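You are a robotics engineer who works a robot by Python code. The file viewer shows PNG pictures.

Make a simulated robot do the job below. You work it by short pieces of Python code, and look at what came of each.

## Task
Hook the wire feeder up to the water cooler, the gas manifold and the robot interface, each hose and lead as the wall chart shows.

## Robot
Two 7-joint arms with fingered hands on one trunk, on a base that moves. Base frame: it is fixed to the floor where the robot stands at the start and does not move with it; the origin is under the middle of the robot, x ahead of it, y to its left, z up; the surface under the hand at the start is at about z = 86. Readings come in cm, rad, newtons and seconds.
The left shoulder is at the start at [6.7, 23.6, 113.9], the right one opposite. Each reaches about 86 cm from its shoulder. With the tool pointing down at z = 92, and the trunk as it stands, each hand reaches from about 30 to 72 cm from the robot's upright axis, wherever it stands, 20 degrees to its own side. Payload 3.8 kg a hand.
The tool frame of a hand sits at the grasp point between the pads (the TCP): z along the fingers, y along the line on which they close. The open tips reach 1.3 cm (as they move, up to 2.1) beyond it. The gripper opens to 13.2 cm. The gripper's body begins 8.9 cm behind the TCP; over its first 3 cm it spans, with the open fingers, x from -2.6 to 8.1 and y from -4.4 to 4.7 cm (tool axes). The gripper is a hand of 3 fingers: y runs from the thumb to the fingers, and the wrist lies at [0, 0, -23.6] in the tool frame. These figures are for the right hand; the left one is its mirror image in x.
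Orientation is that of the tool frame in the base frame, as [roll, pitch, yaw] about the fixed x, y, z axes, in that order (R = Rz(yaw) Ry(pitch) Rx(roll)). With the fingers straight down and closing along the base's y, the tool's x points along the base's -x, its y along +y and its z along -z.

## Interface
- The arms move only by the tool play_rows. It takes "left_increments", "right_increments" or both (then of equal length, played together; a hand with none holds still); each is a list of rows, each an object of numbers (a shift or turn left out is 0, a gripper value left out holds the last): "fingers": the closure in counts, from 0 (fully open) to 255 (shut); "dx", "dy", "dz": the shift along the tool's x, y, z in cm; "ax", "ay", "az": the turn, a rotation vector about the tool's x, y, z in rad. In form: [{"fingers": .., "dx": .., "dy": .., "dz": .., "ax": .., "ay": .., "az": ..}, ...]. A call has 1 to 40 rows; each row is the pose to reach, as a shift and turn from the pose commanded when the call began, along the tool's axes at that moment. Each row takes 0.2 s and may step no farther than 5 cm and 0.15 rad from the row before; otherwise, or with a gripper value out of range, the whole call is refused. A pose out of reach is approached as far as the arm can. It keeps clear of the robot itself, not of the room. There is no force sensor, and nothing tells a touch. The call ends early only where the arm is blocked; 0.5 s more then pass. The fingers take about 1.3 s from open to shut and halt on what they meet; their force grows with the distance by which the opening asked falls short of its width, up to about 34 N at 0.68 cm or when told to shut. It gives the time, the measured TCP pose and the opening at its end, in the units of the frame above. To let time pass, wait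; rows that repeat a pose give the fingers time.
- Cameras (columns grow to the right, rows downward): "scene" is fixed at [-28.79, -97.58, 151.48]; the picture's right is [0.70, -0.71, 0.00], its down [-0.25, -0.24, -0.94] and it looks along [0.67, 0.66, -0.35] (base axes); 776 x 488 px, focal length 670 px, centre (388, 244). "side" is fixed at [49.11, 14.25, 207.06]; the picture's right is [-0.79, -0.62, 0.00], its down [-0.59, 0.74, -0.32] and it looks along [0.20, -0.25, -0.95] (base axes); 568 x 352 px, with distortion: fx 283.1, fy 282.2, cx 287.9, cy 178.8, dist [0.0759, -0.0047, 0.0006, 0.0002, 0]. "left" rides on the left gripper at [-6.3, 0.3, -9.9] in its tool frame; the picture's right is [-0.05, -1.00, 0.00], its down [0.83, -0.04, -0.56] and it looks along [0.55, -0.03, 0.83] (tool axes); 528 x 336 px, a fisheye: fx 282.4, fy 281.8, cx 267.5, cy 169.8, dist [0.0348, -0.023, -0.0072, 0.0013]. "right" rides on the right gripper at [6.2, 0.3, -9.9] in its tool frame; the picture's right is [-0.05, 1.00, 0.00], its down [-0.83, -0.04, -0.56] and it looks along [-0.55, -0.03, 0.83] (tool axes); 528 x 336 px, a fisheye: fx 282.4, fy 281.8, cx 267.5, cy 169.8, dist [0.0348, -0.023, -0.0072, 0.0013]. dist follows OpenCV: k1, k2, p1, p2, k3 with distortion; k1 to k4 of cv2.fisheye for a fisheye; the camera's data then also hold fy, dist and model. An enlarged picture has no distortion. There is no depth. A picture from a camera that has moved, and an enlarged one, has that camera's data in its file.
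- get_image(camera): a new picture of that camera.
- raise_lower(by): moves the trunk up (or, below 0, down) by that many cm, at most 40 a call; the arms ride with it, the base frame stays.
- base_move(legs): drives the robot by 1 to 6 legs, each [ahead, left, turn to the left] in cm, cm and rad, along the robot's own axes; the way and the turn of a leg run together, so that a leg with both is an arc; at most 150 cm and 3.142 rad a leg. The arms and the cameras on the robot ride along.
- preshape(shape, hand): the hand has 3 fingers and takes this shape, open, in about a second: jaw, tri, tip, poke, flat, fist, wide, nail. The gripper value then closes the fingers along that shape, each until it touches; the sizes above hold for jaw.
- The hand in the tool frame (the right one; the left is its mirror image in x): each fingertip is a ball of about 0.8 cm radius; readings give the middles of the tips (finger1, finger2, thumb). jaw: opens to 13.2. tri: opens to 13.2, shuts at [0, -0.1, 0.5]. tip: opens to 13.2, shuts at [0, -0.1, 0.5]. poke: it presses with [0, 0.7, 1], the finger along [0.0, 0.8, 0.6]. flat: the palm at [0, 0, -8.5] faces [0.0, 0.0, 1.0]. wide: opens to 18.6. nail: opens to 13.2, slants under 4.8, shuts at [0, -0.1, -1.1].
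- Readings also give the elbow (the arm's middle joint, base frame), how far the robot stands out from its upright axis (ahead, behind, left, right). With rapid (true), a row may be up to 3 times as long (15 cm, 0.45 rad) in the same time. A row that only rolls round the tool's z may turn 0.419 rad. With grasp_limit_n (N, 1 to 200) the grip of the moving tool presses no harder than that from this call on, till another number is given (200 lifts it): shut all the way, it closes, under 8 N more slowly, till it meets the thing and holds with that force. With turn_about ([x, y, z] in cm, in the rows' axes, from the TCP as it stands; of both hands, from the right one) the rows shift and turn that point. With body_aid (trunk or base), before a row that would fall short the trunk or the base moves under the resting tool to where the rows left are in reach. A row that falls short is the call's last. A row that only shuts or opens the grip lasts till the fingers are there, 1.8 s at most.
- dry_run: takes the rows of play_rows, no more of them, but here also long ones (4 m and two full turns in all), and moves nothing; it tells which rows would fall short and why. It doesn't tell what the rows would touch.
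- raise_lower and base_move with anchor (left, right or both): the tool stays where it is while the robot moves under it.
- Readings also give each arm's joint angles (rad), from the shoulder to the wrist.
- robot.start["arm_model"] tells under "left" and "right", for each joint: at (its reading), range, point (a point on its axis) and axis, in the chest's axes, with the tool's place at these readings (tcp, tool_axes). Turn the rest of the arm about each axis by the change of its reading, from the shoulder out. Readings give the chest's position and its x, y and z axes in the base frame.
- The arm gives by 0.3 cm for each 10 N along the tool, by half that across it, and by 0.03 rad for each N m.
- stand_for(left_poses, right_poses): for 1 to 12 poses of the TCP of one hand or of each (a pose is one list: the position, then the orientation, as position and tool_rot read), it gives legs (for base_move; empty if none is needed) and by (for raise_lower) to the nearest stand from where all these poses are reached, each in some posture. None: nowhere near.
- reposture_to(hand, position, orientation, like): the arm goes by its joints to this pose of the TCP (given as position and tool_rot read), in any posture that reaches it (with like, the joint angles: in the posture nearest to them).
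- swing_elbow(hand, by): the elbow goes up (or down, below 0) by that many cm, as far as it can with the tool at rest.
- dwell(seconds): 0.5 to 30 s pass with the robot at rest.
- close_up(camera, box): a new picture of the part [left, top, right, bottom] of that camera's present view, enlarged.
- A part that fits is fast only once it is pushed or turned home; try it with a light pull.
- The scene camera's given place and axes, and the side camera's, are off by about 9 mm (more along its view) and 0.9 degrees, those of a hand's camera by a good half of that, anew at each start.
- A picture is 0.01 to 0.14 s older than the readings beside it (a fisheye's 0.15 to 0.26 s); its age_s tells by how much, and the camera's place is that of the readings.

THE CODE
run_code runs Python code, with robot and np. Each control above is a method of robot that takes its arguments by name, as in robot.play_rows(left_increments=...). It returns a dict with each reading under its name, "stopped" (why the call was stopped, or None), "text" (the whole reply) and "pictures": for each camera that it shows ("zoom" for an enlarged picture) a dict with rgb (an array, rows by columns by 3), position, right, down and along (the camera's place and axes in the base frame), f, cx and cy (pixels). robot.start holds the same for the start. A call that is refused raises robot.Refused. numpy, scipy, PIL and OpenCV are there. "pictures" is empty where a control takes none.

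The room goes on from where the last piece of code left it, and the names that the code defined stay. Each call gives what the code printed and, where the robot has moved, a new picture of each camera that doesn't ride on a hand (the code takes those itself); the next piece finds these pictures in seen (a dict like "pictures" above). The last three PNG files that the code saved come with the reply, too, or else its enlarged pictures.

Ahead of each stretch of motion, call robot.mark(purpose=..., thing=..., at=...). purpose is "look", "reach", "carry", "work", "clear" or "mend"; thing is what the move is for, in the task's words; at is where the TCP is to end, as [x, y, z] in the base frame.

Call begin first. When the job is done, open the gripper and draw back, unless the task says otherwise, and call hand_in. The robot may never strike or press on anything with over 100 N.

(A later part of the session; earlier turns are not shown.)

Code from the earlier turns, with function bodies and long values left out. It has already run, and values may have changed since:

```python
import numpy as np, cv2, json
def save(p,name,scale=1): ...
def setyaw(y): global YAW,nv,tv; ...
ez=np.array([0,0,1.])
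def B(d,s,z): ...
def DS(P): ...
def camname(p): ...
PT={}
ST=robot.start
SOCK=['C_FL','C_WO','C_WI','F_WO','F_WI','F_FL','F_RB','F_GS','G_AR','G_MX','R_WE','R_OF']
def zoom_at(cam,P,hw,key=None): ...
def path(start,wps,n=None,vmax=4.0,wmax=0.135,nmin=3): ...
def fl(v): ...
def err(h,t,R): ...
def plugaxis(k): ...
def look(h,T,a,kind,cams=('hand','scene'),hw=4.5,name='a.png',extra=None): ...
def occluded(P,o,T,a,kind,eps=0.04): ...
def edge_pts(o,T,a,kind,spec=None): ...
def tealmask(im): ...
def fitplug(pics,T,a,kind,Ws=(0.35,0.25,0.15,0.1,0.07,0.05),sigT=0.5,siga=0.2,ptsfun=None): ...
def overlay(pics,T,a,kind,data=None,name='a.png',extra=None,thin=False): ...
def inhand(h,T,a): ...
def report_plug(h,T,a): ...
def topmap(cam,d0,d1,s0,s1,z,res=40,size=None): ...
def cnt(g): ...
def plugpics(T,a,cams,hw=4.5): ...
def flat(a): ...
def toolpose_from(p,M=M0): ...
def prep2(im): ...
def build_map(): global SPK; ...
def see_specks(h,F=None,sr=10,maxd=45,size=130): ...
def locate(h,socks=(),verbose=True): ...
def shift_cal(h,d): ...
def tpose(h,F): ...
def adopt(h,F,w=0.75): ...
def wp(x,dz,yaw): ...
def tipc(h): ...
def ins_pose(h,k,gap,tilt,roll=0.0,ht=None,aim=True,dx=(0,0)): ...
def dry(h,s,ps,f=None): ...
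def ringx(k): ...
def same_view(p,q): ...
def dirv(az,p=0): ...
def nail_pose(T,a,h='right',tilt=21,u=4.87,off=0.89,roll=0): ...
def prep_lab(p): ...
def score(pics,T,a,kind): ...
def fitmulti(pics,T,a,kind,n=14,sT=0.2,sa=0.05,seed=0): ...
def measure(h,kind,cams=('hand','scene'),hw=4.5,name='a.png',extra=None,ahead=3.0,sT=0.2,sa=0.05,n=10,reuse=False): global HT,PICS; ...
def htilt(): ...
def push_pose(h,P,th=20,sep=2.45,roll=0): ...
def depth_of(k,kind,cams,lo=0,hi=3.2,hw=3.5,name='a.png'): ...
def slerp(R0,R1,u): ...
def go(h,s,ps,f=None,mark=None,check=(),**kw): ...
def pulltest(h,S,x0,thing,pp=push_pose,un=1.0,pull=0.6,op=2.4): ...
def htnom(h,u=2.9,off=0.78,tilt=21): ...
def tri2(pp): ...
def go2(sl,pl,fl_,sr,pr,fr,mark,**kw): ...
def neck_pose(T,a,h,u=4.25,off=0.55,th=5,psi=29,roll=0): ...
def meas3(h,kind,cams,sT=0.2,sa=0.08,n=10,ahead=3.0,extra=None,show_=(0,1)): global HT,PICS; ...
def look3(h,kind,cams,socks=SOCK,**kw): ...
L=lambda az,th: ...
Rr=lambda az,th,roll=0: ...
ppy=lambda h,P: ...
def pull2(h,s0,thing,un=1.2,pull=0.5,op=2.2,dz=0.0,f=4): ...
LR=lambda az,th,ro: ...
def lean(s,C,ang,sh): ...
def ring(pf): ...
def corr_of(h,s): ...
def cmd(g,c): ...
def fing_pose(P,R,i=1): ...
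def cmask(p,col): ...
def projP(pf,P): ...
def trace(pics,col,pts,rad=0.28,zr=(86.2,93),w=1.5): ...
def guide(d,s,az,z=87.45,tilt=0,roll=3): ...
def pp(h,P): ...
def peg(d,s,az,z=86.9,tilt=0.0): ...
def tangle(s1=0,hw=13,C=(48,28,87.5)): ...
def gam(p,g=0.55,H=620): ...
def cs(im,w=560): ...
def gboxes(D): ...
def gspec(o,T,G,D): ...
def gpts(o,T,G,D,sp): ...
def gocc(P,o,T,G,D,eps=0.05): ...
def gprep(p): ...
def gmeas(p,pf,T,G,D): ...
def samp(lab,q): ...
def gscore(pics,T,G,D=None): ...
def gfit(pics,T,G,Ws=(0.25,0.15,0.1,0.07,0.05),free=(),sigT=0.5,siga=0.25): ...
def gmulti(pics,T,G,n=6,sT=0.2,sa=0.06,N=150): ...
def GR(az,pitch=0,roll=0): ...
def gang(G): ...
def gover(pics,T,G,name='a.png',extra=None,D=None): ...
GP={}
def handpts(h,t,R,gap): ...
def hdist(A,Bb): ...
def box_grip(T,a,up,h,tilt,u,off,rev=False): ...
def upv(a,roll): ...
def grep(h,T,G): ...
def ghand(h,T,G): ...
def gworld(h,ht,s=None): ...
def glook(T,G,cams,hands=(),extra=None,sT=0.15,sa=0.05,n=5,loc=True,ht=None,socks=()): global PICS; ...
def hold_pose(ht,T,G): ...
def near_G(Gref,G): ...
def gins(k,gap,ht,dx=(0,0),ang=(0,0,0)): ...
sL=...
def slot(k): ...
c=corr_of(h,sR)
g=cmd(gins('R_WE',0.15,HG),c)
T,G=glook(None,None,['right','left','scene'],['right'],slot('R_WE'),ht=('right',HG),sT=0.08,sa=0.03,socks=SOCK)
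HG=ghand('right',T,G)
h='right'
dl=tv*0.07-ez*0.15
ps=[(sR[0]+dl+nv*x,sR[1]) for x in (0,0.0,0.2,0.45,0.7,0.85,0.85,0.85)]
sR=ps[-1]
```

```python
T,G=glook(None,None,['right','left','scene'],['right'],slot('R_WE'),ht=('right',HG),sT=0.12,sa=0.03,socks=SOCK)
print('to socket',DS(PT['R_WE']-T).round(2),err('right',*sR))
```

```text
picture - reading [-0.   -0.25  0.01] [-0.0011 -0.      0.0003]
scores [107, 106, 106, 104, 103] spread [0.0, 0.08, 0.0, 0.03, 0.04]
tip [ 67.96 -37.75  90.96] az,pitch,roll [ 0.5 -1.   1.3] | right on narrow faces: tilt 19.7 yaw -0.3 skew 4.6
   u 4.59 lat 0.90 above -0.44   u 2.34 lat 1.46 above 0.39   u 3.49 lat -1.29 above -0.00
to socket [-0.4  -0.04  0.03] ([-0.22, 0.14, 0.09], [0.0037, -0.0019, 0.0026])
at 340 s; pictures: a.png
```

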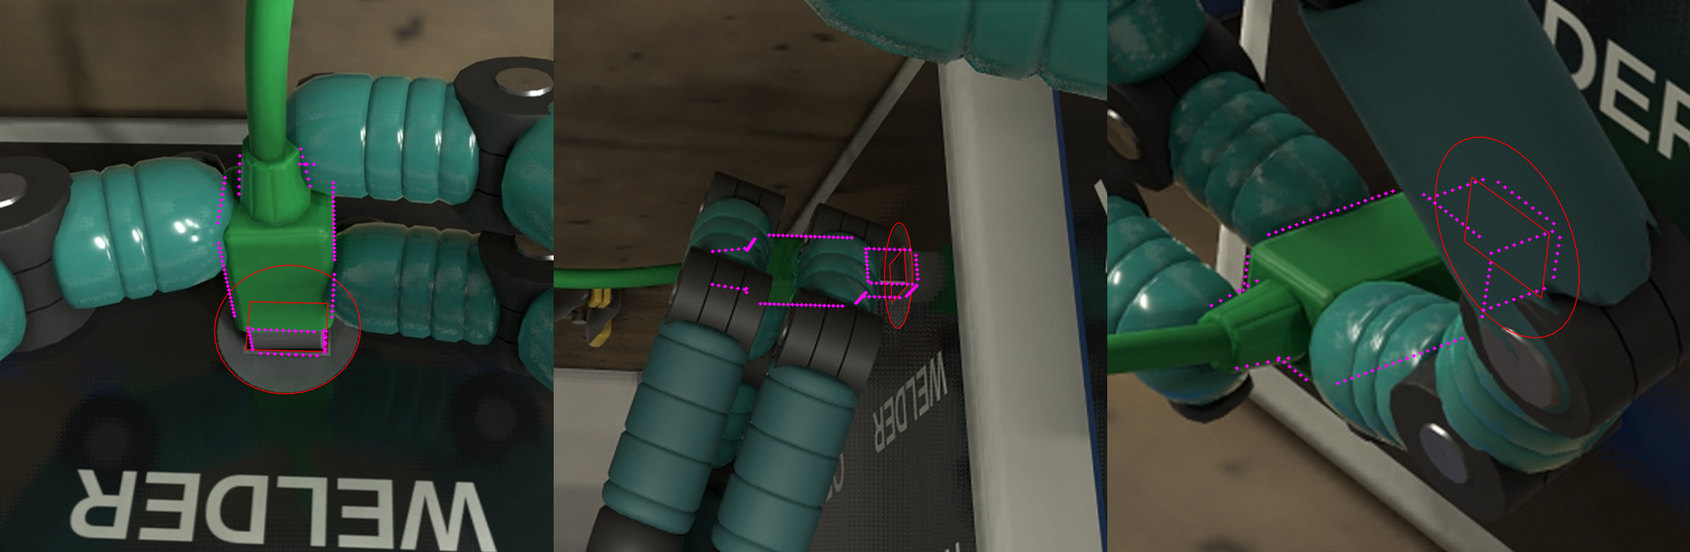

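```python
h='right'
ps=[(sR[0]+nv*x-tv*0.02,sR[1]) for x in (0.0,0.3,0.6,0.9,1.15,1.25,1.25,1.25)]
r=go(h,sR,ps,[255]*len(ps),mark=('work','green lead: press plug home in robot interface WELDER'),grasp_limit_n=24); sR=ps[-1]
```

```text
t=341.3 right stopped: None DS [ 65.8  -37.49  89.74] gap 0.63 q [ 2.04  1.48 -1.96  1.69 -1.55  0.92  2.19] elbow [ 33. -47. 123.] tips [[1.19, 0.69, -1.12], [-1.21, 1.24, -1.14], [-0.03, -1.33, -1.19]]
([-0.52, 0.3, -0.08], [0.0008, -0.001, 0.0006])
at 341 s; pictures: scene, side
```

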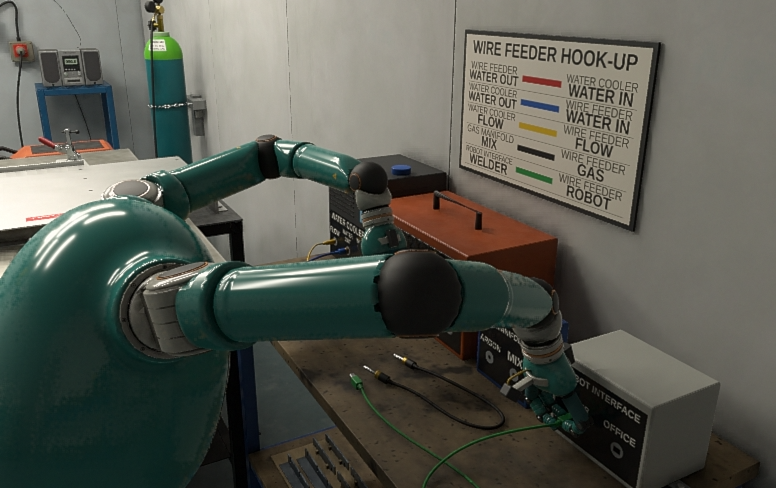

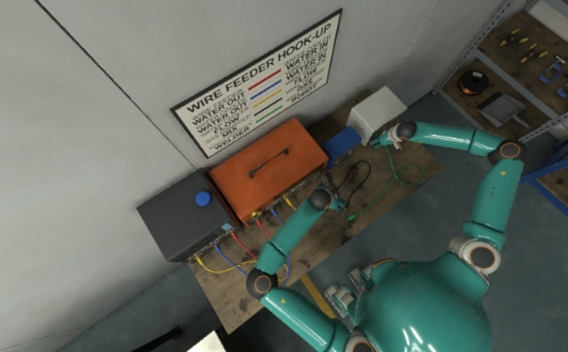

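```python
T,G=glook(None,None,['right','left','scene'],['right'],slot('R_WE'),ht=('right',HG),sT=0.15,sa=0.03,socks=SOCK)
print('to socket',DS(PT['R_WE']-T).round(2),err('right',*sR))
```

```text
picture - reading [ 0.02 -0.21  0.12] [-0.0035 -0.0019 -0.0002]
scores [84, 84, 84, 84, 83] spread [0.0, 0.11, 0.11, 0.12, 0.1]
tip [ 68.88 -37.81  91.12] az,pitch,roll [-0.4  2.5 -4.4] | right on narrow faces: tilt 16.1 yaw -1.3 skew -1.3
   u 4.60 lat 0.87 above -0.40   u 2.31 lat 1.47 above 0.28   u 3.40 lat -1.13 above 0.02
to socket [-1.33  0.01 -0.13] ([-0.51, 0.14, 0.01], [0.0008, -0.001, 0.0006])
at 341 s; pictures: a.png
```

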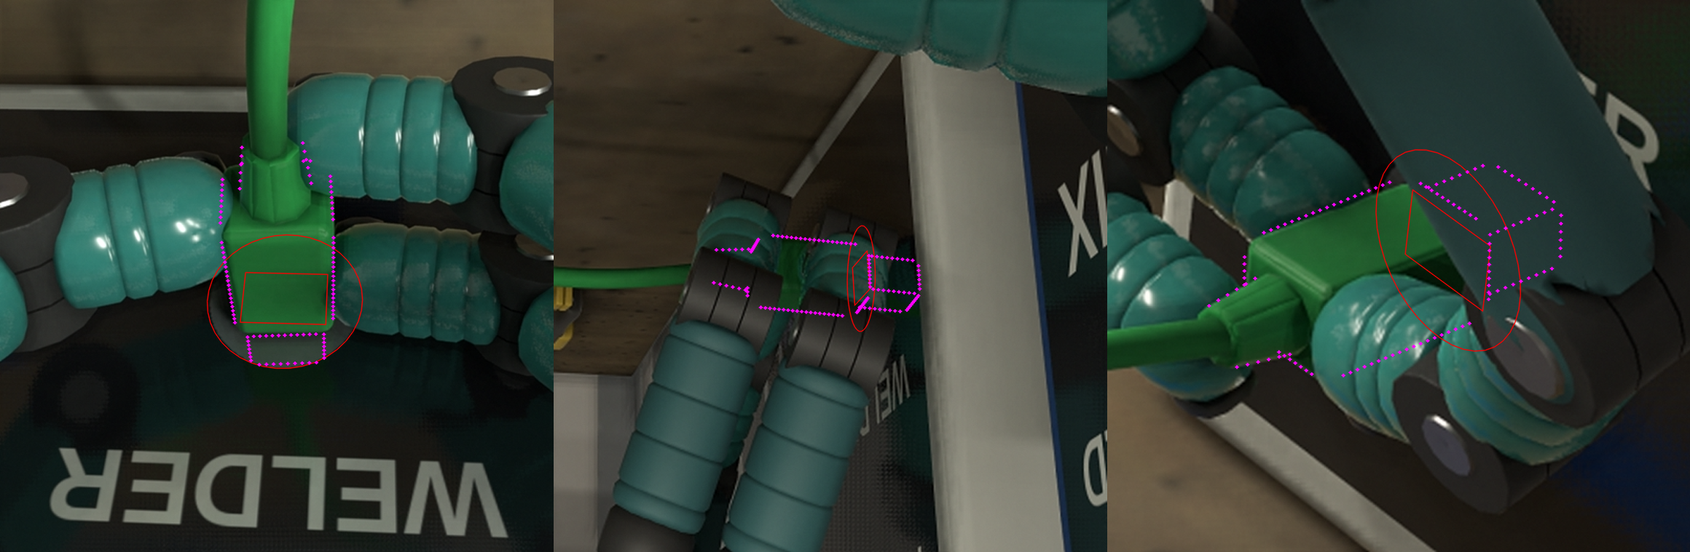

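```python
h='right'
ps=[(sR[0]+nv*x,sR[1]) for x in (0.27,0.27,0.27)]
r=go(h,sR,ps); sR=ps[-1]
lag=-err(h,*sR)[0][0]; print('lag',lag)
sR=pull2(h,sR,'green lead in robot interface WELDER',un=lag,pull=0.45,op=2.3,f=4)
```

```text
t=342.0 right stopped: None DS [ 65.82 -37.49  89.72] gap 0.64 q [ 2.03  1.48 -1.96  1.68 -1.55  0.92  2.18] elbow [ 33. -47. 123.] tips [[1.19, 0.69, -1.12], [-1.21, 1.24, -1.14], [-0.02, -1.42, -1.31]]
([-0.77, 0.29, -0.1], [-0.0022, 0.0019, 0.0017])
lag 0.77
t=343.5 right stopped: None DS [ 65.73 -37.62  90.02] gap 0.57 q [ 2.04  1.49 -1.95  1.71 -1.56  0.92  2.2 ] elbow [ 32. -47. 123.] tips [[1.16, 0.81, -0.99], [-1.23, 1.21, -1.03], [-0.03, -1.59, -1.08]]
([0.37, 0.16, 0.2], [-0.0018, -0.0081, 0.0007])
t=344.6 right stopped: None DS [ 65.33 -37.71  89.91] gap 2.25 q [ 2.04  1.5  -1.95  1.72 -1.56  0.92  2.2 ] elbow [ 33. -48. 124.] tips [[1.22, 1.91, -1.13], [-1.2, 2.04, -1.14], [-0.02, -2.08, -1.24]]
([-0.04, 0.08, 0.09], [-0.0001, -0.002, 0.0023])
at 345 s; pictures: scene, side
```

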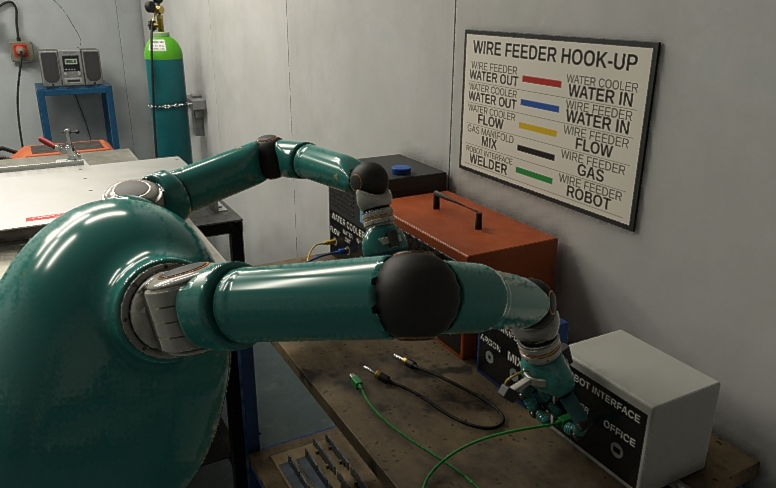

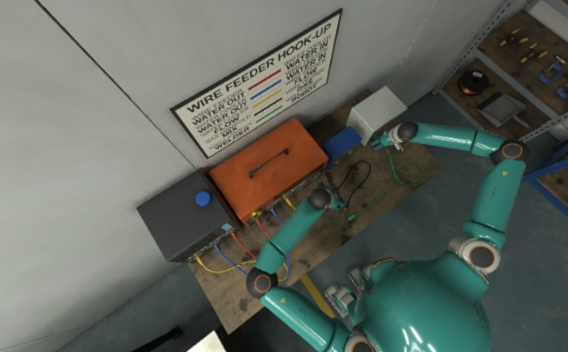

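```python
def gdepth(k,cams,lo=0.7,hi=1.5):
    for c in cams:
        if c in('left','right'): locate(c,socks=SOCK,verbose=False)
    pics=[zoom_at(c,PT[k]-nv*1.5,5 if c in('scene','side') else 3.5) for c in cams]; xs=np.arange(lo,hi,0.02); best=[]
    for p in pics:
        sc=[max(gscore([p],PT[k]+nv*x+ez*dz+tv*dy,GR(0)) for dz,dy in((0,0),(-.04,0),(.04,0),(0,.04),(0,-.04))) for x in xs]; best.append(sc); print(camname(p),'depth %.2f'%xs[np.argmax(sc)],round(max(sc)))
    x=xs[np.argmax(np.sum(best,0))]; print('depth %.2f of 1.3'%x); gover(pics,PT[k]+nv*x,GR(0),extra=slot(k)); return x
gdepth('R_WE',['right','left','scene'])
im=topmap('side',70,30,8,-58,86.5,res=24); save(im,'c.png')
p2=zoom_at('scene',B(48,-10,87),10); save(p2,'b.png',1.5)
```

```text
right depth 1.38 83
left depth 1.48 29
scene depth 1.32 38
depth 1.32 of 1.3
at 345 s; pictures: a.png, c.png, b.png
```

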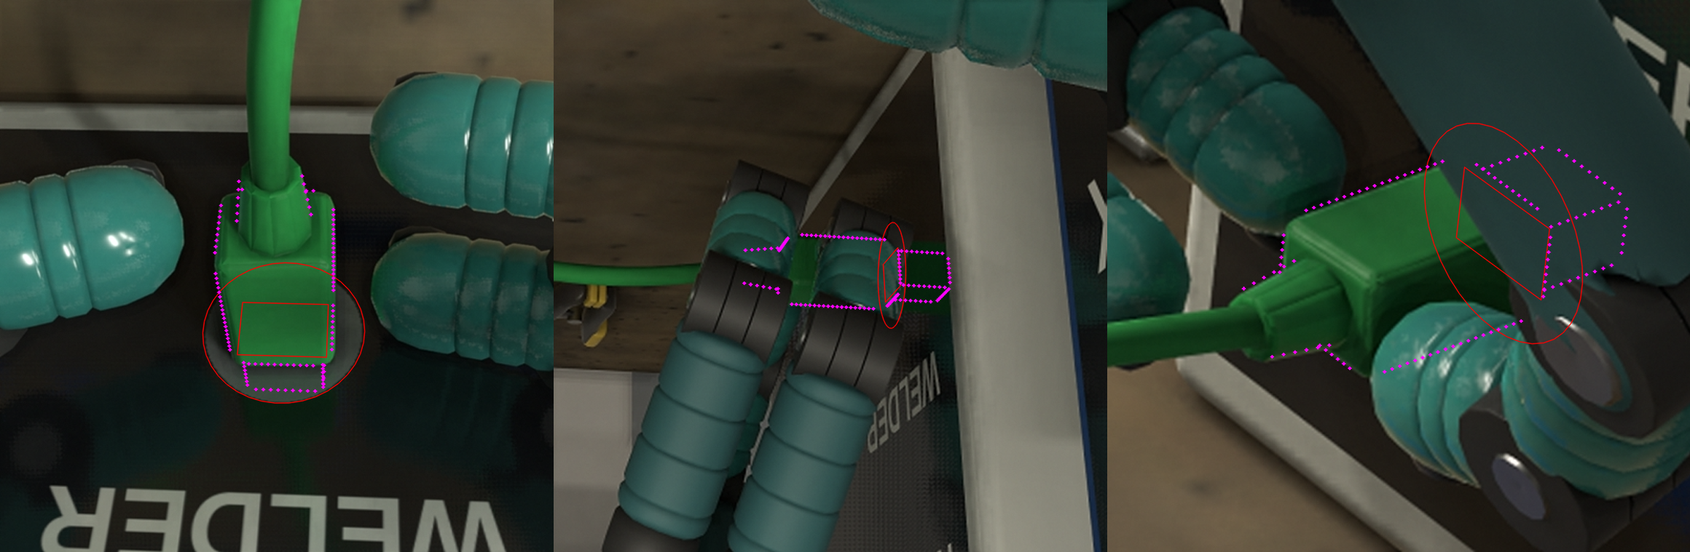

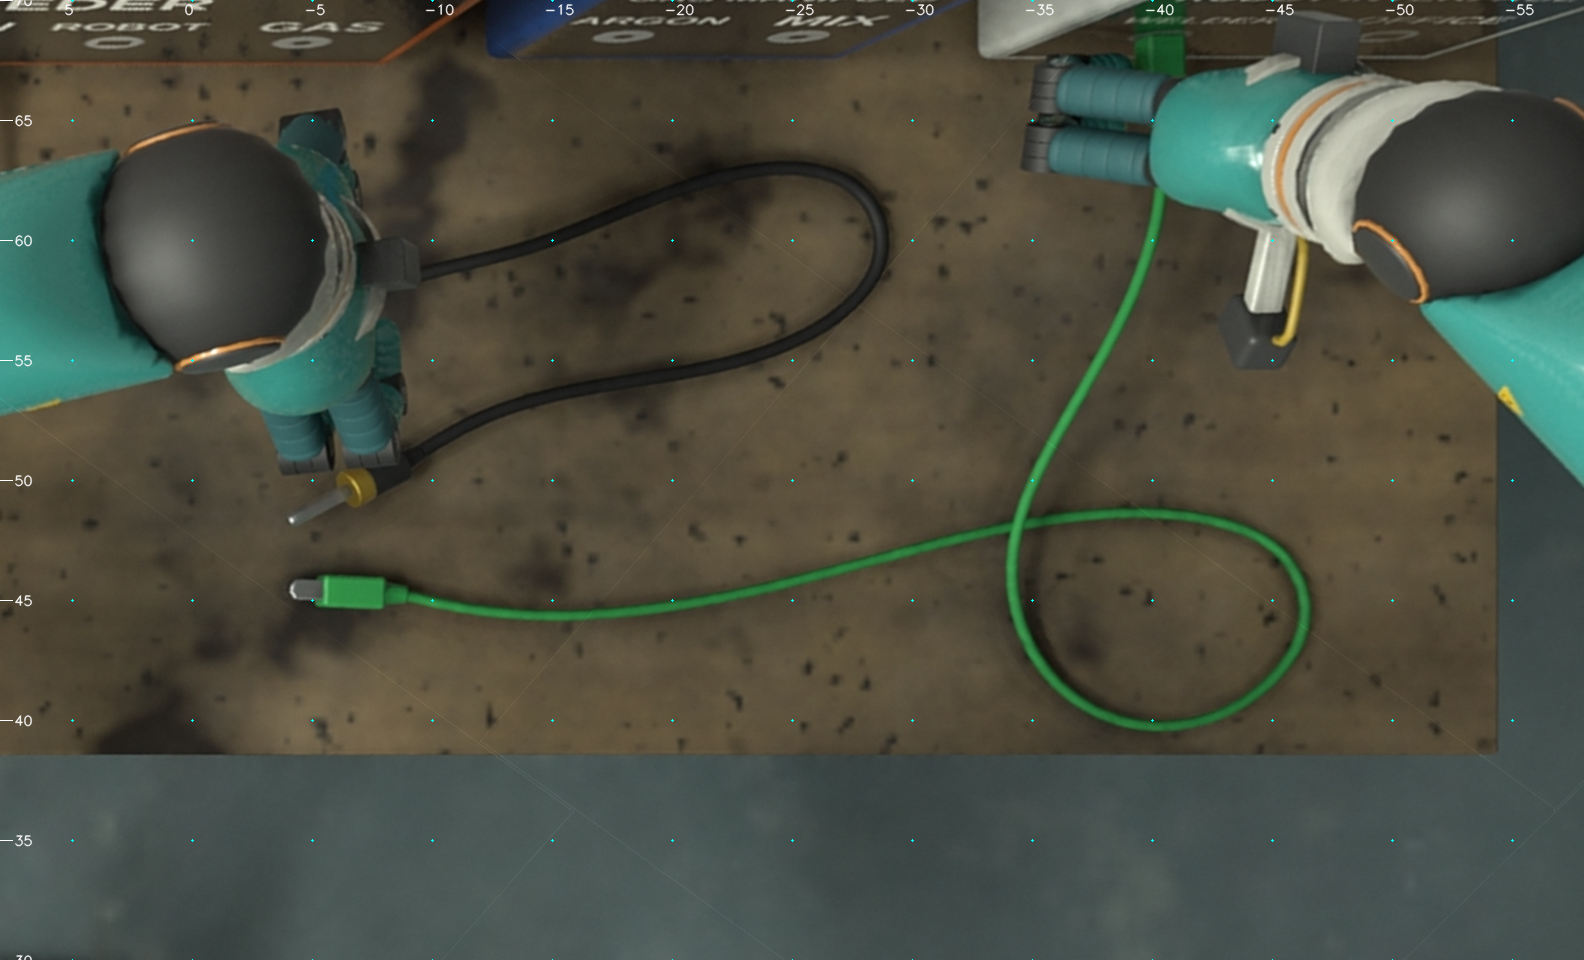

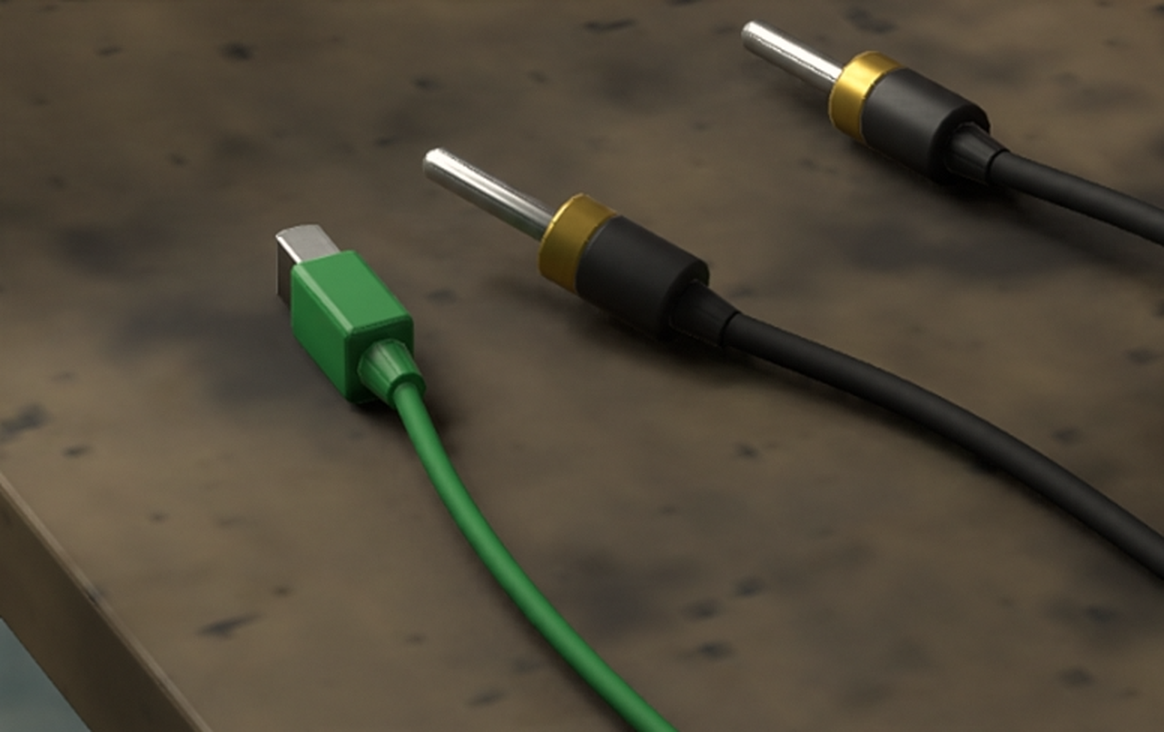

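```python
T,G=B(45.45,-4.05,86.72),GR(88,0,90)
pics=[zoom_at(c,T-G[:,0]*2.5,5) for c in('scene','side')]
T,G=gmulti(pics,T,G); print(DS(T).round(2),gang(G)); GP['g1']=(T,G)
KP={}
for k,T_,a_,cams in (('k1',B(48.3,-4.1,87.1),dirv(115,4),('scene','left')),('k2',B(56.3,-1.0,86.9),dirv(101,1),('scene','left'))):
    pics=[zoom_at(c,T_-a_*3,6 if c=='scene' else 4.2) for c in cams]
    T_,a_=fitmulti(pics,T_,a_,'hose',10,0.25,0.06); v=DS(a_); print(k,DS(T_).round(2),DS(T_-a_*4.2).round(2),'az %.1f pitch %.1f'%(np.degrees(np.arctan2(v[1],v[0])),np.degrees(np.arcsin(v[2])))); KP[k]=(T_,a_); overlay(pics,T_,a_,'hose',name=k+'.png')
a=flat(G[:,0]); gl=box_grip(T+ez*2.3,a,upv(a,-6),'left',5,1.68,0.35,True)
print([DS(gl[0]+gl[1]@np.array(v)).round(2) for v in ST['left_fingertips']])
```

```text
scores [235, 235, 235, 235, 234] spread [0.0, 0.02, 0.02, 0.04, 0.04]
[45.45 -4.02 86.79] [87.5  0.4 86.9]
scores [268, 263, 262, 211, 208, 206] spread [0.0, 0.02, 0.04, 0.11, 0.53, 0.5]
k1 [48.23 -3.78 87.73] [50.14 -7.44 86.96] az 117.6 pitch 10.5
scores [251, 251, 250, 250, 249, 249] spread [0.0, 0.03, 0.06, 0.06, 0.04, 0.05]
k2 [56.33 -0.97 86.79] [57.29 -5.06 86.75] az 103.3 pitch 0.5
[array([43.76, -4.43, 89.02]), array([43.66, -6.78, 89.22]), array([47.1 , -5.85, 89.6 ])]
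at 345 s; pictures: k1.png, k2.png
```

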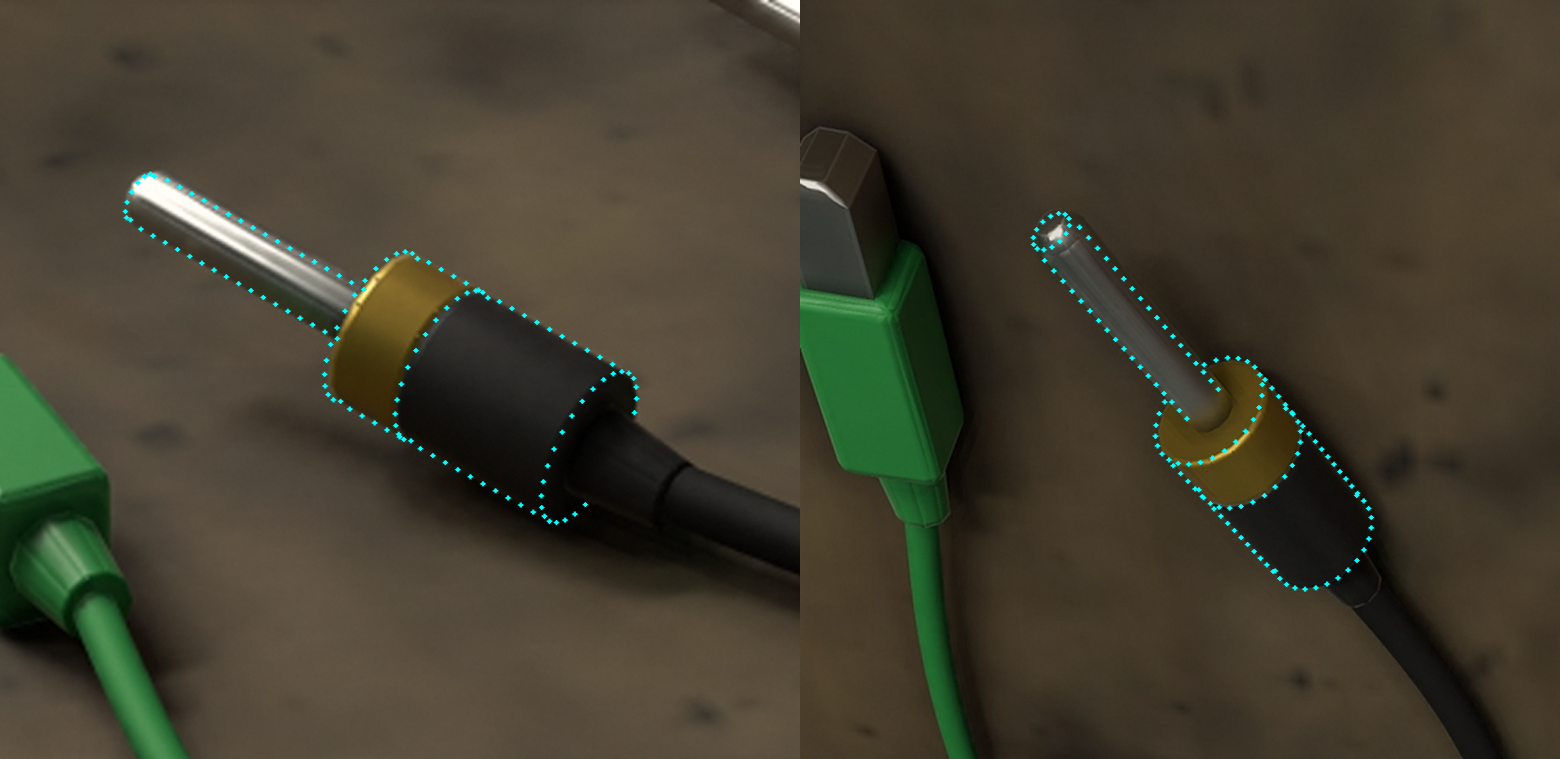

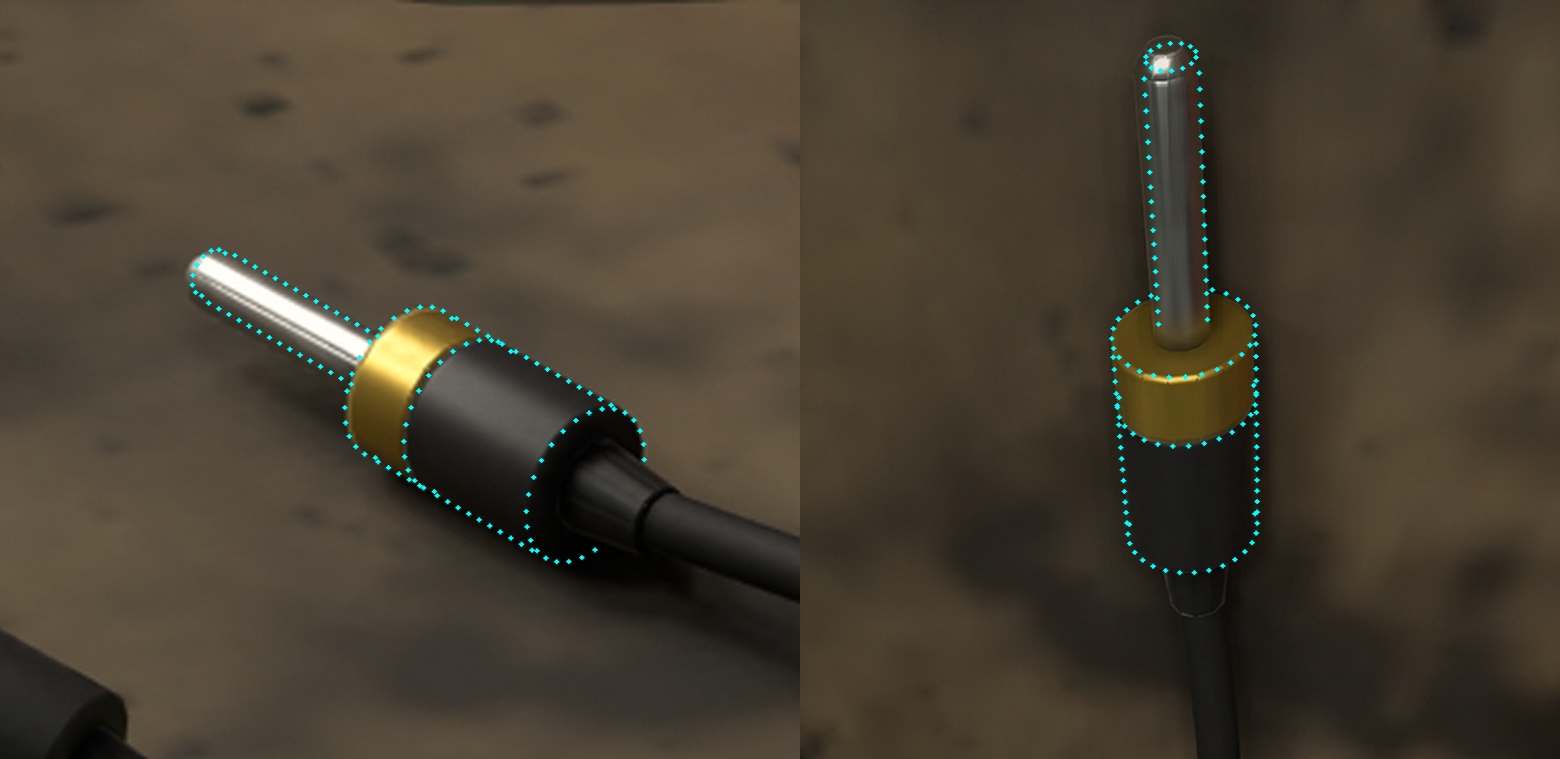

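```python
T,a=KP['k2']; af=flat(a); Tn=T-a*4.2+af*4.2
g=nail_pose(Tn+ez*2.0,af,'right',8,5.0,0.27)
pr=path(sR,[(sR[0]+ez*3.5-nv*1.5,sR[1]),(B(58,-22,95),Rr(50,12,0)),(g[0]+ez*2.5-tv*1.5,Rr(98,8,0)),g])+[g]*2
lv=(B(55,22,100),LR(-85,26,0)); pl=path(sL,[lv],n=12)
N=len(pr); print(N,min(hdist(handpts('left',*x,1.5),handpts('right',*y,2.2)) for x,y in zip(pl+[lv]*N,pr)))
r=go2(sL,pl,[None]*len(pl),sR,pr,[cnt(2.2)]*len(pr),('reach','black hose: first plug',g[0]-ez*2))
if r: sL=lv; sR=g
```

```text
22 (np.float64(24.93), 21, 63)
t=349.1 left stopped: None DS [55.   22.02 99.88] gap 1.57 q [ 1.74  1.51 -1.23  1.94 -1.07  1.21  0.87] elbow [ 32.  52. 121.] tips [[-1.22, 1.64, -1.02], [1.14, 1.61, -1.02], [0.07, -1.81, -1.13]]
([0.0, 0.02, -0.12], [0.0006, 0.0024, -0.0045])
t=349.1 right stopped: None DS [57.31 -5.49 87.88] gap 2.26 q [ 2.04  0.91 -1.76  1.73 -1.26  1.08  0.9 ] elbow [ 45. -33. 122.] tips [[1.21, 1.89, -1.12], [-1.2, 2.04, -1.14], [-0.02, -2.08, -1.24]]
([-0.05, 0.21, -0.02], [-0.0043, 0.0026, 0.001])
at 349 s; pictures: scene, side
```

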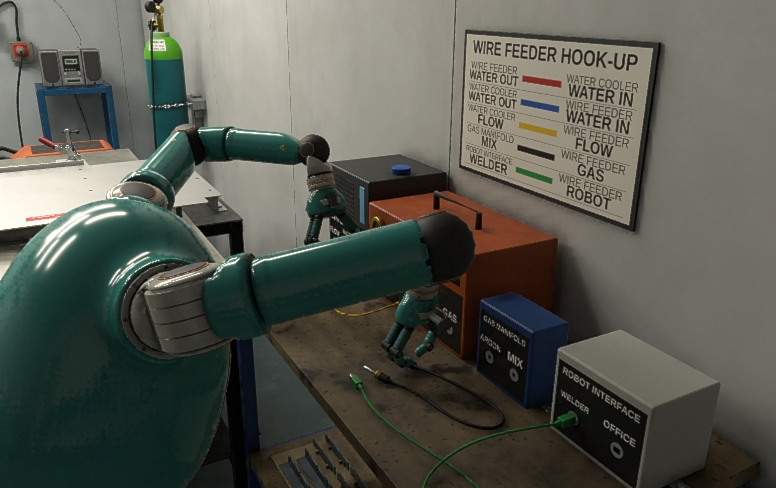

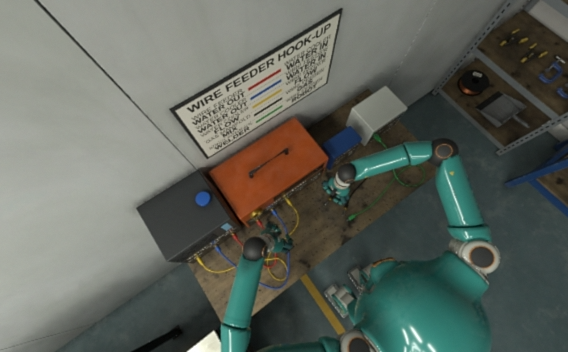

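```python
h='right'; HT=inhand(h,*KP['k2']); T,a=look3(h,'hose',['right','left','scene'],socks=(),sT=0.1,sa=0.03,n=6,extra=tipc(h))
```

```text
picture - reading [-0.06 -0.16 -0.06] [ 0.0015 -0.0013  0.0005]
scores [327, 327, 326, 320, 320, 319] spread [0.0, 0.0, 0.07, 0.11, 0.11, 0.11]
tip [56.31 -0.93 86.77] az 103.4 pitch 0.1 | in hand [-4.59 -0.15  1.7 ] tilt 7.7 yaw 0.1
   finger u 6.12 lateral 2.05 above 2.00   finger u 3.73 lateral 2.19 above 2.34   finger u 4.92 lateral -1.92 above 2.28
at 349 s; pictures: a.png
```

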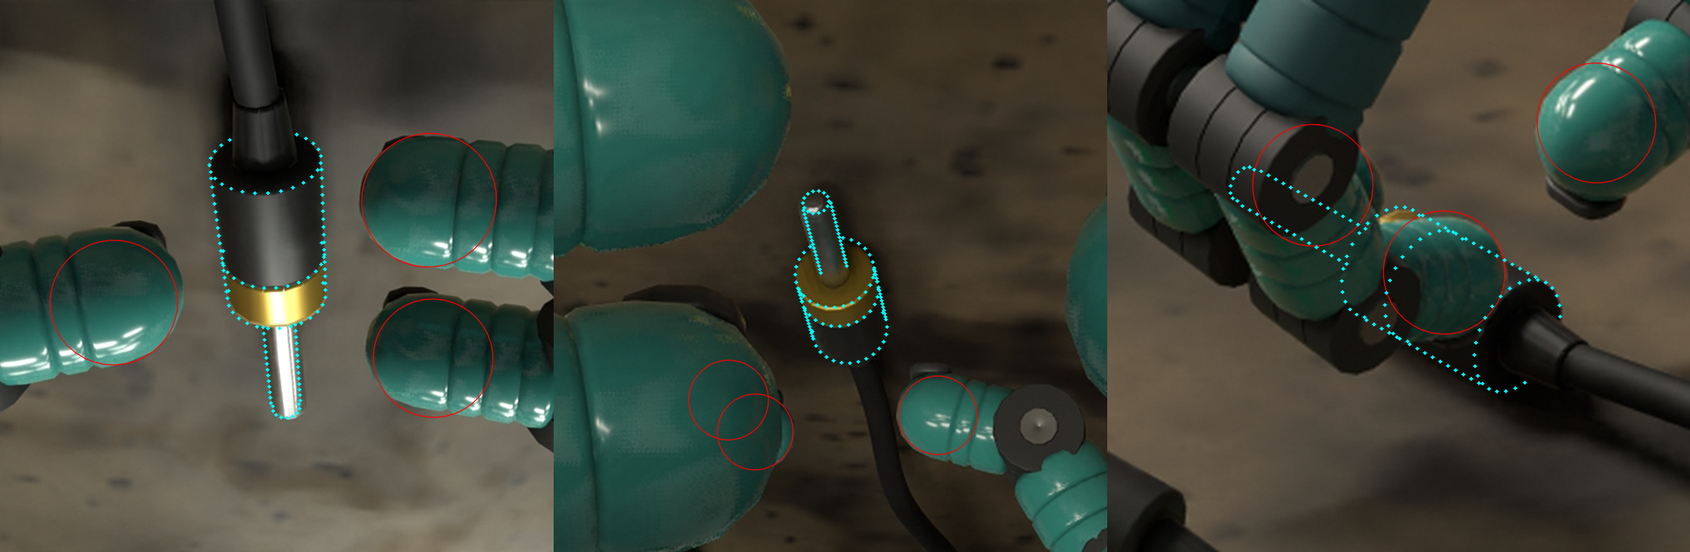

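```python
h='right'; c=corr_of(h,sR); af=flat(a); Tn=T-a*4.2+af*4.2
g=cmd(nail_pose(Tn,af,h,8.5,4.97,0.3),c); print(DS(g[0]-sR[0]).round(2))
r=go(h,sR,path(sR,[g],n=4)+[g],mark=('reach','black hose: first plug')); sR=g
r=go(h,sR,[g],[255],grasp_limit_n=9)
```

```text
[ 0.08 -0.01 -1.89]
t=350.2 right stopped: None DS [57.46 -5.65 86.01] gap 2.31 q [ 2.01  0.9  -1.77  1.72 -1.3   1.04  0.9 ] elbow [ 45. -33. 121.] tips [[1.21, 1.89, -1.12], [-1.2, 2.04, -1.14], [-0.02, -2.08, -1.24]]
([0.03, 0.06, -0.0], [-0.0097, -0.0023, -0.0017])
t=351.3 right stopped: None DS [57.48 -5.65 86.01] gap 0.93 q [ 2.01  0.9  -1.77  1.72 -1.3   1.04  0.9 ] elbow [ 45. -33. 121.] tips [[1.23, 1.08, -1.06], [-1.19, 1.34, -1.11], [-0.03, -1.52, -1.27]]
([0.04, 0.06, -0.0], [-0.0097, -0.0023, -0.0017])
at 351 s; pictures: scene, side
```

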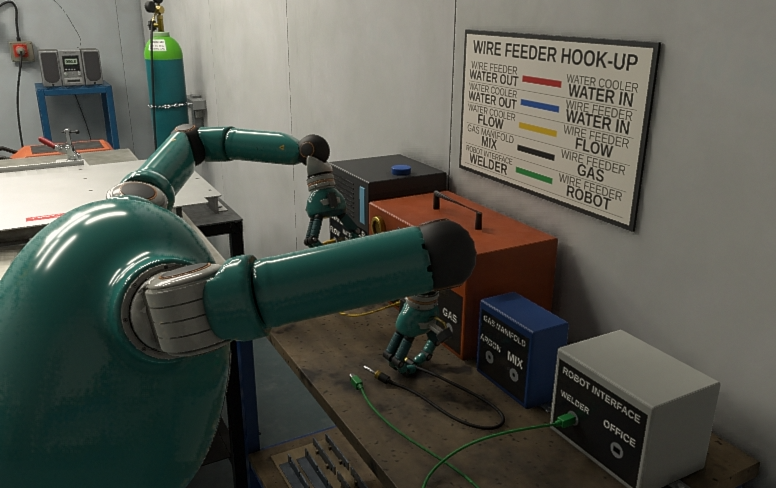

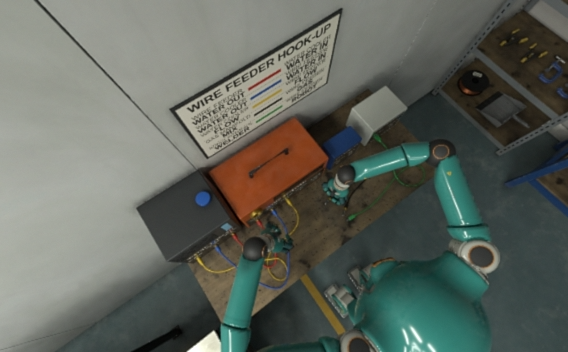

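```python
HT=inhand(h,T,a); T,a=look3(h,'hose',['right','left','scene'],socks=(),sT=0.1,sa=0.03,n=6,extra=tipc(h))
```

```text
picture - reading [-0.18 -0.01 -0.08] [ 0.002  -0.0012  0.0004]
scores [211, 207, 207, 196, 196, 189] spread [0.0, 0.04, 0.06, 0.12, 0.14, 0.17]
tip [56.54 -0.94 86.94] az 100.8 pitch 1.6 | in hand [-4.87 -0.3  -0.3 ] tilt 6.6 yaw -2.4
   finger u 6.20 lateral 1.12 above 0.05   finger u 3.82 lateral 1.48 above 0.37   finger u 4.86 lateral -1.42 above 0.41
at 351 s; pictures: a.png
```

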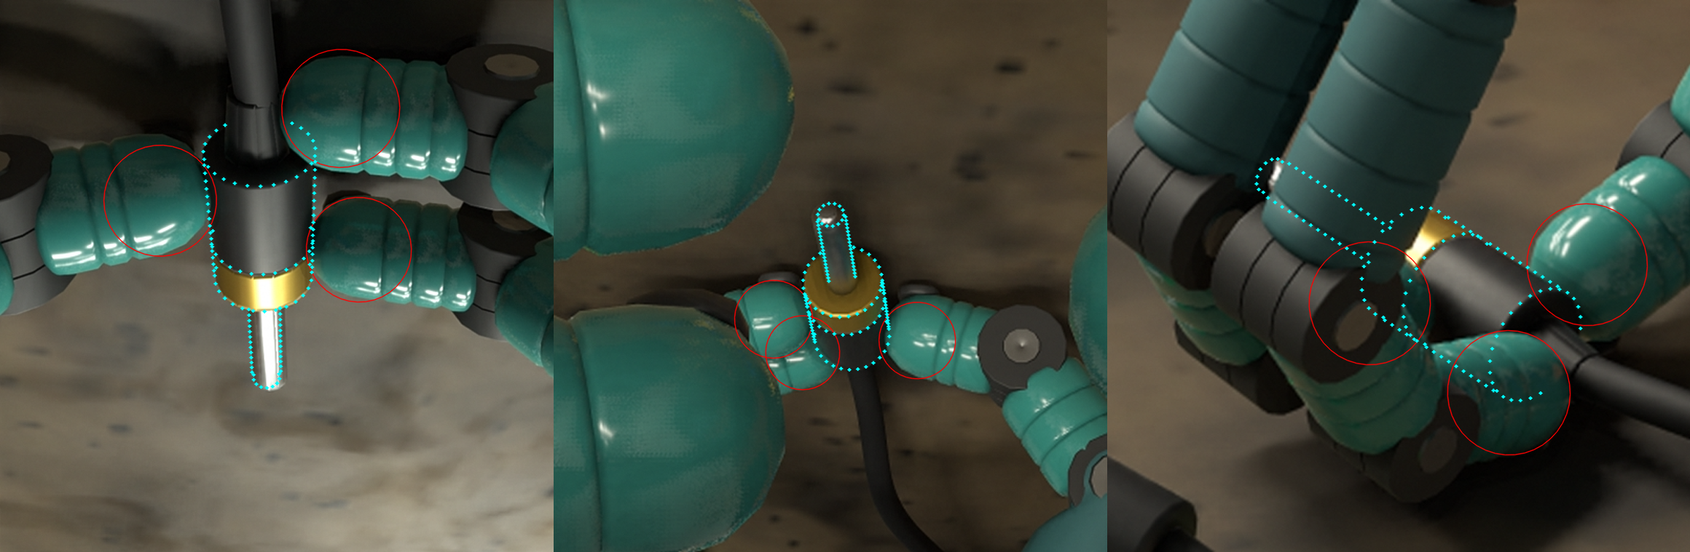

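```python
h='right'
g=(B(58.5,-15,93.5),Rr(48,7))
ps=path(sR,[(sR[0]+ez*1.5,sR[1]),(B(58,-9,91.5),Rr(82,8)),g],vmax=2.0,wmax=0.1)+[g]
r=go(h,sR,ps,mark=('carry','black hose: plug to gas manifold MIX',B(61.5,-23.3,90))); 
if r: sR=g
im=topmap('side',70,30,8,-58,86.5,res=24); save(im,'c.png')
p2=zoom_at('scene',B(52,-20,88),20); save(p2,'b.png',1.5)
```

```text
t=354.6 right stopped: None DS [ 58.55 -14.9   93.55] gap 0.86 q [ 2.17  1.17 -1.85  1.87 -1.29  1.1   1.76] elbow [ 39. -40. 126.] tips [[1.2, 0.98, -1.13], [-1.21, 1.13, -1.13], [-0.03, -1.52, -1.27]]
([0.05, 0.1, 0.05], [-0.0011, -0.0025, 0.0006])
at 355 s; pictures: scene, side, c.png, b.png
```

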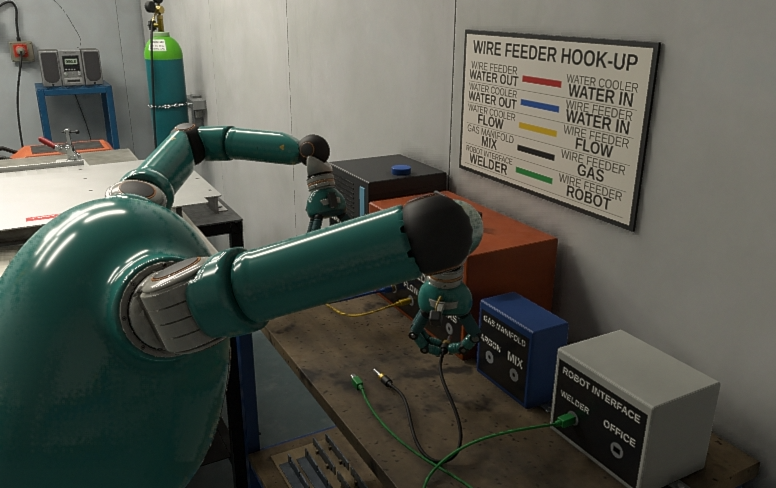

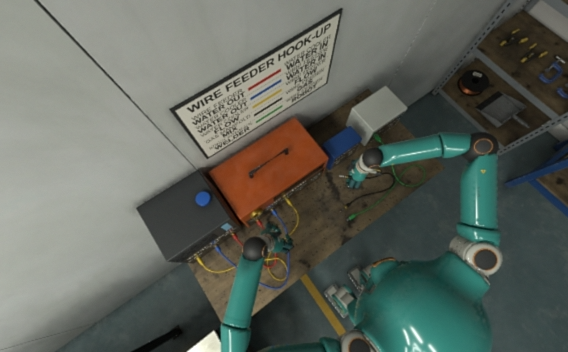

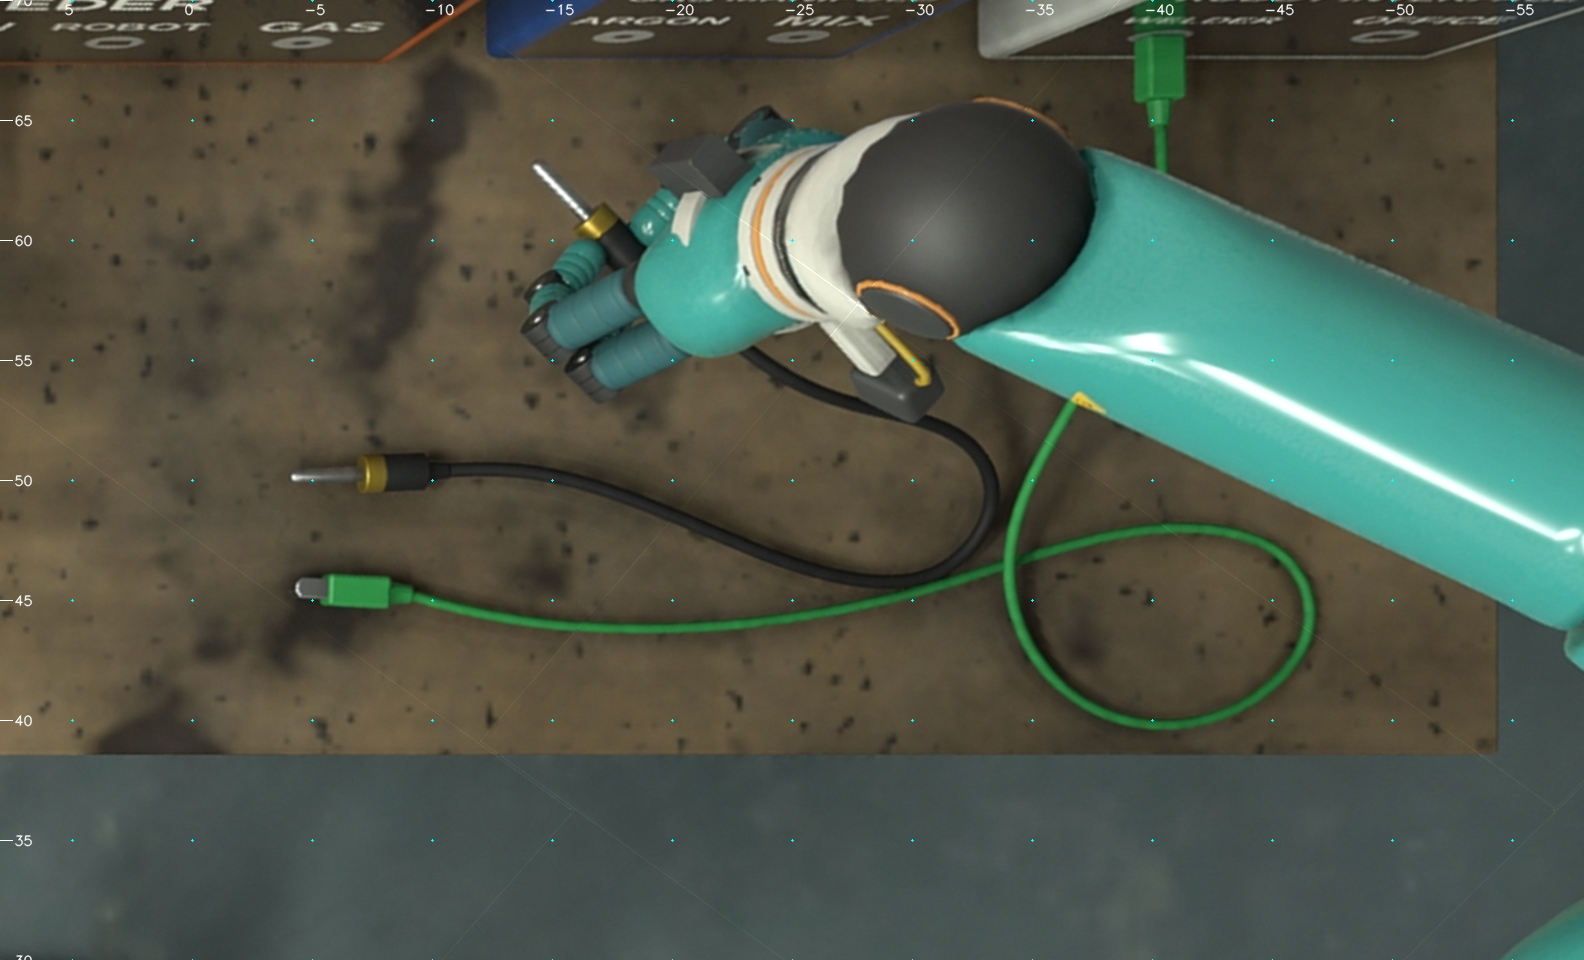

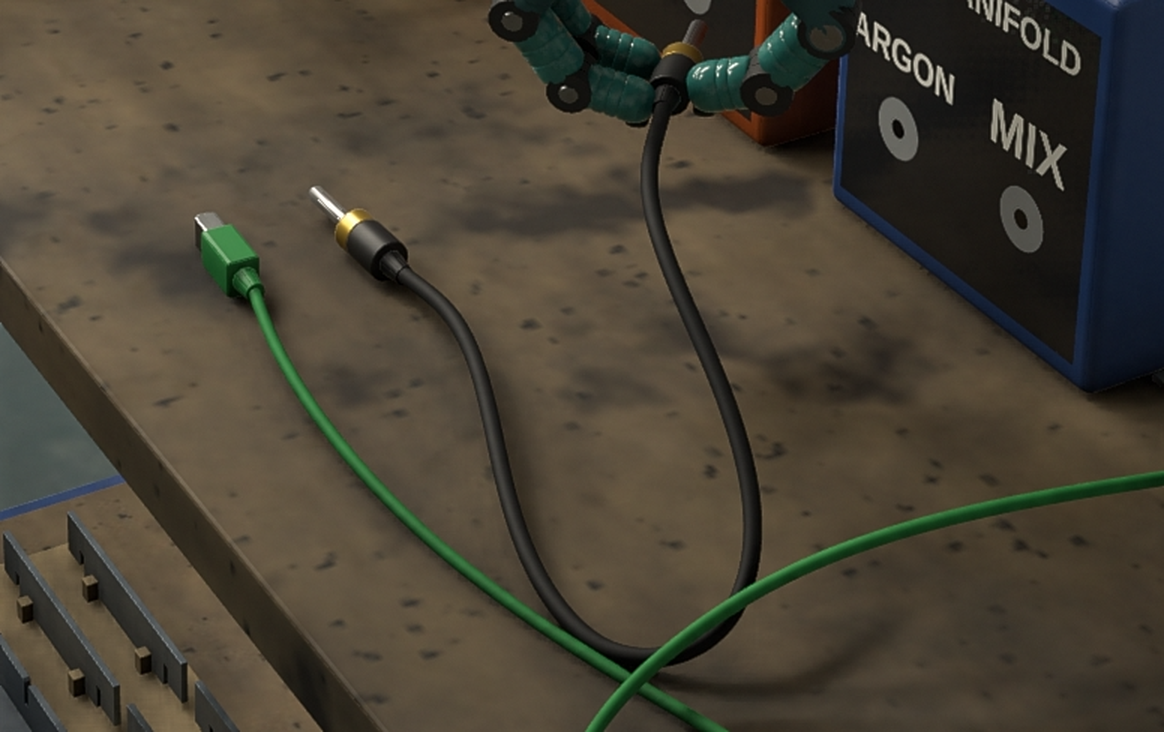

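```python
h='right'
pre=ins_pose(h,'G_MX',1.3,htilt()-np.radians(2),0.0); pre=(pre[0]-tv*0.1+ez*0.1,pre[1])
ps=path(sR,[(B(59.5,-17.5,93.3),Rr(18,6)),(B(60.8,-21.5,91.8),Rr(4,5)),pre],vmax=1.5,wmax=0.08)+[pre]*2; print(len(ps))
r=go(h,sR,ps,check=[ins_pose(h,'G_MX',-1.5,htilt(),0.0)])
if r: sR=pre
```

```text
17
t=358.1 right stopped: None DS [ 61.23 -23.25  90.53] gap 0.86 q [ 2.17  1.22 -2.    1.76 -1.31  1.07  2.37] elbow [ 39. -41. 126.] tips [[1.2, 0.98, -1.13], [-1.21, 1.13, -1.13], [-0.03, -1.52, -1.27]]
([-0.18, 0.02, 0.08], [-0.0032, -0.0076, 0.0075])
at 358 s; pictures: scene, side
```

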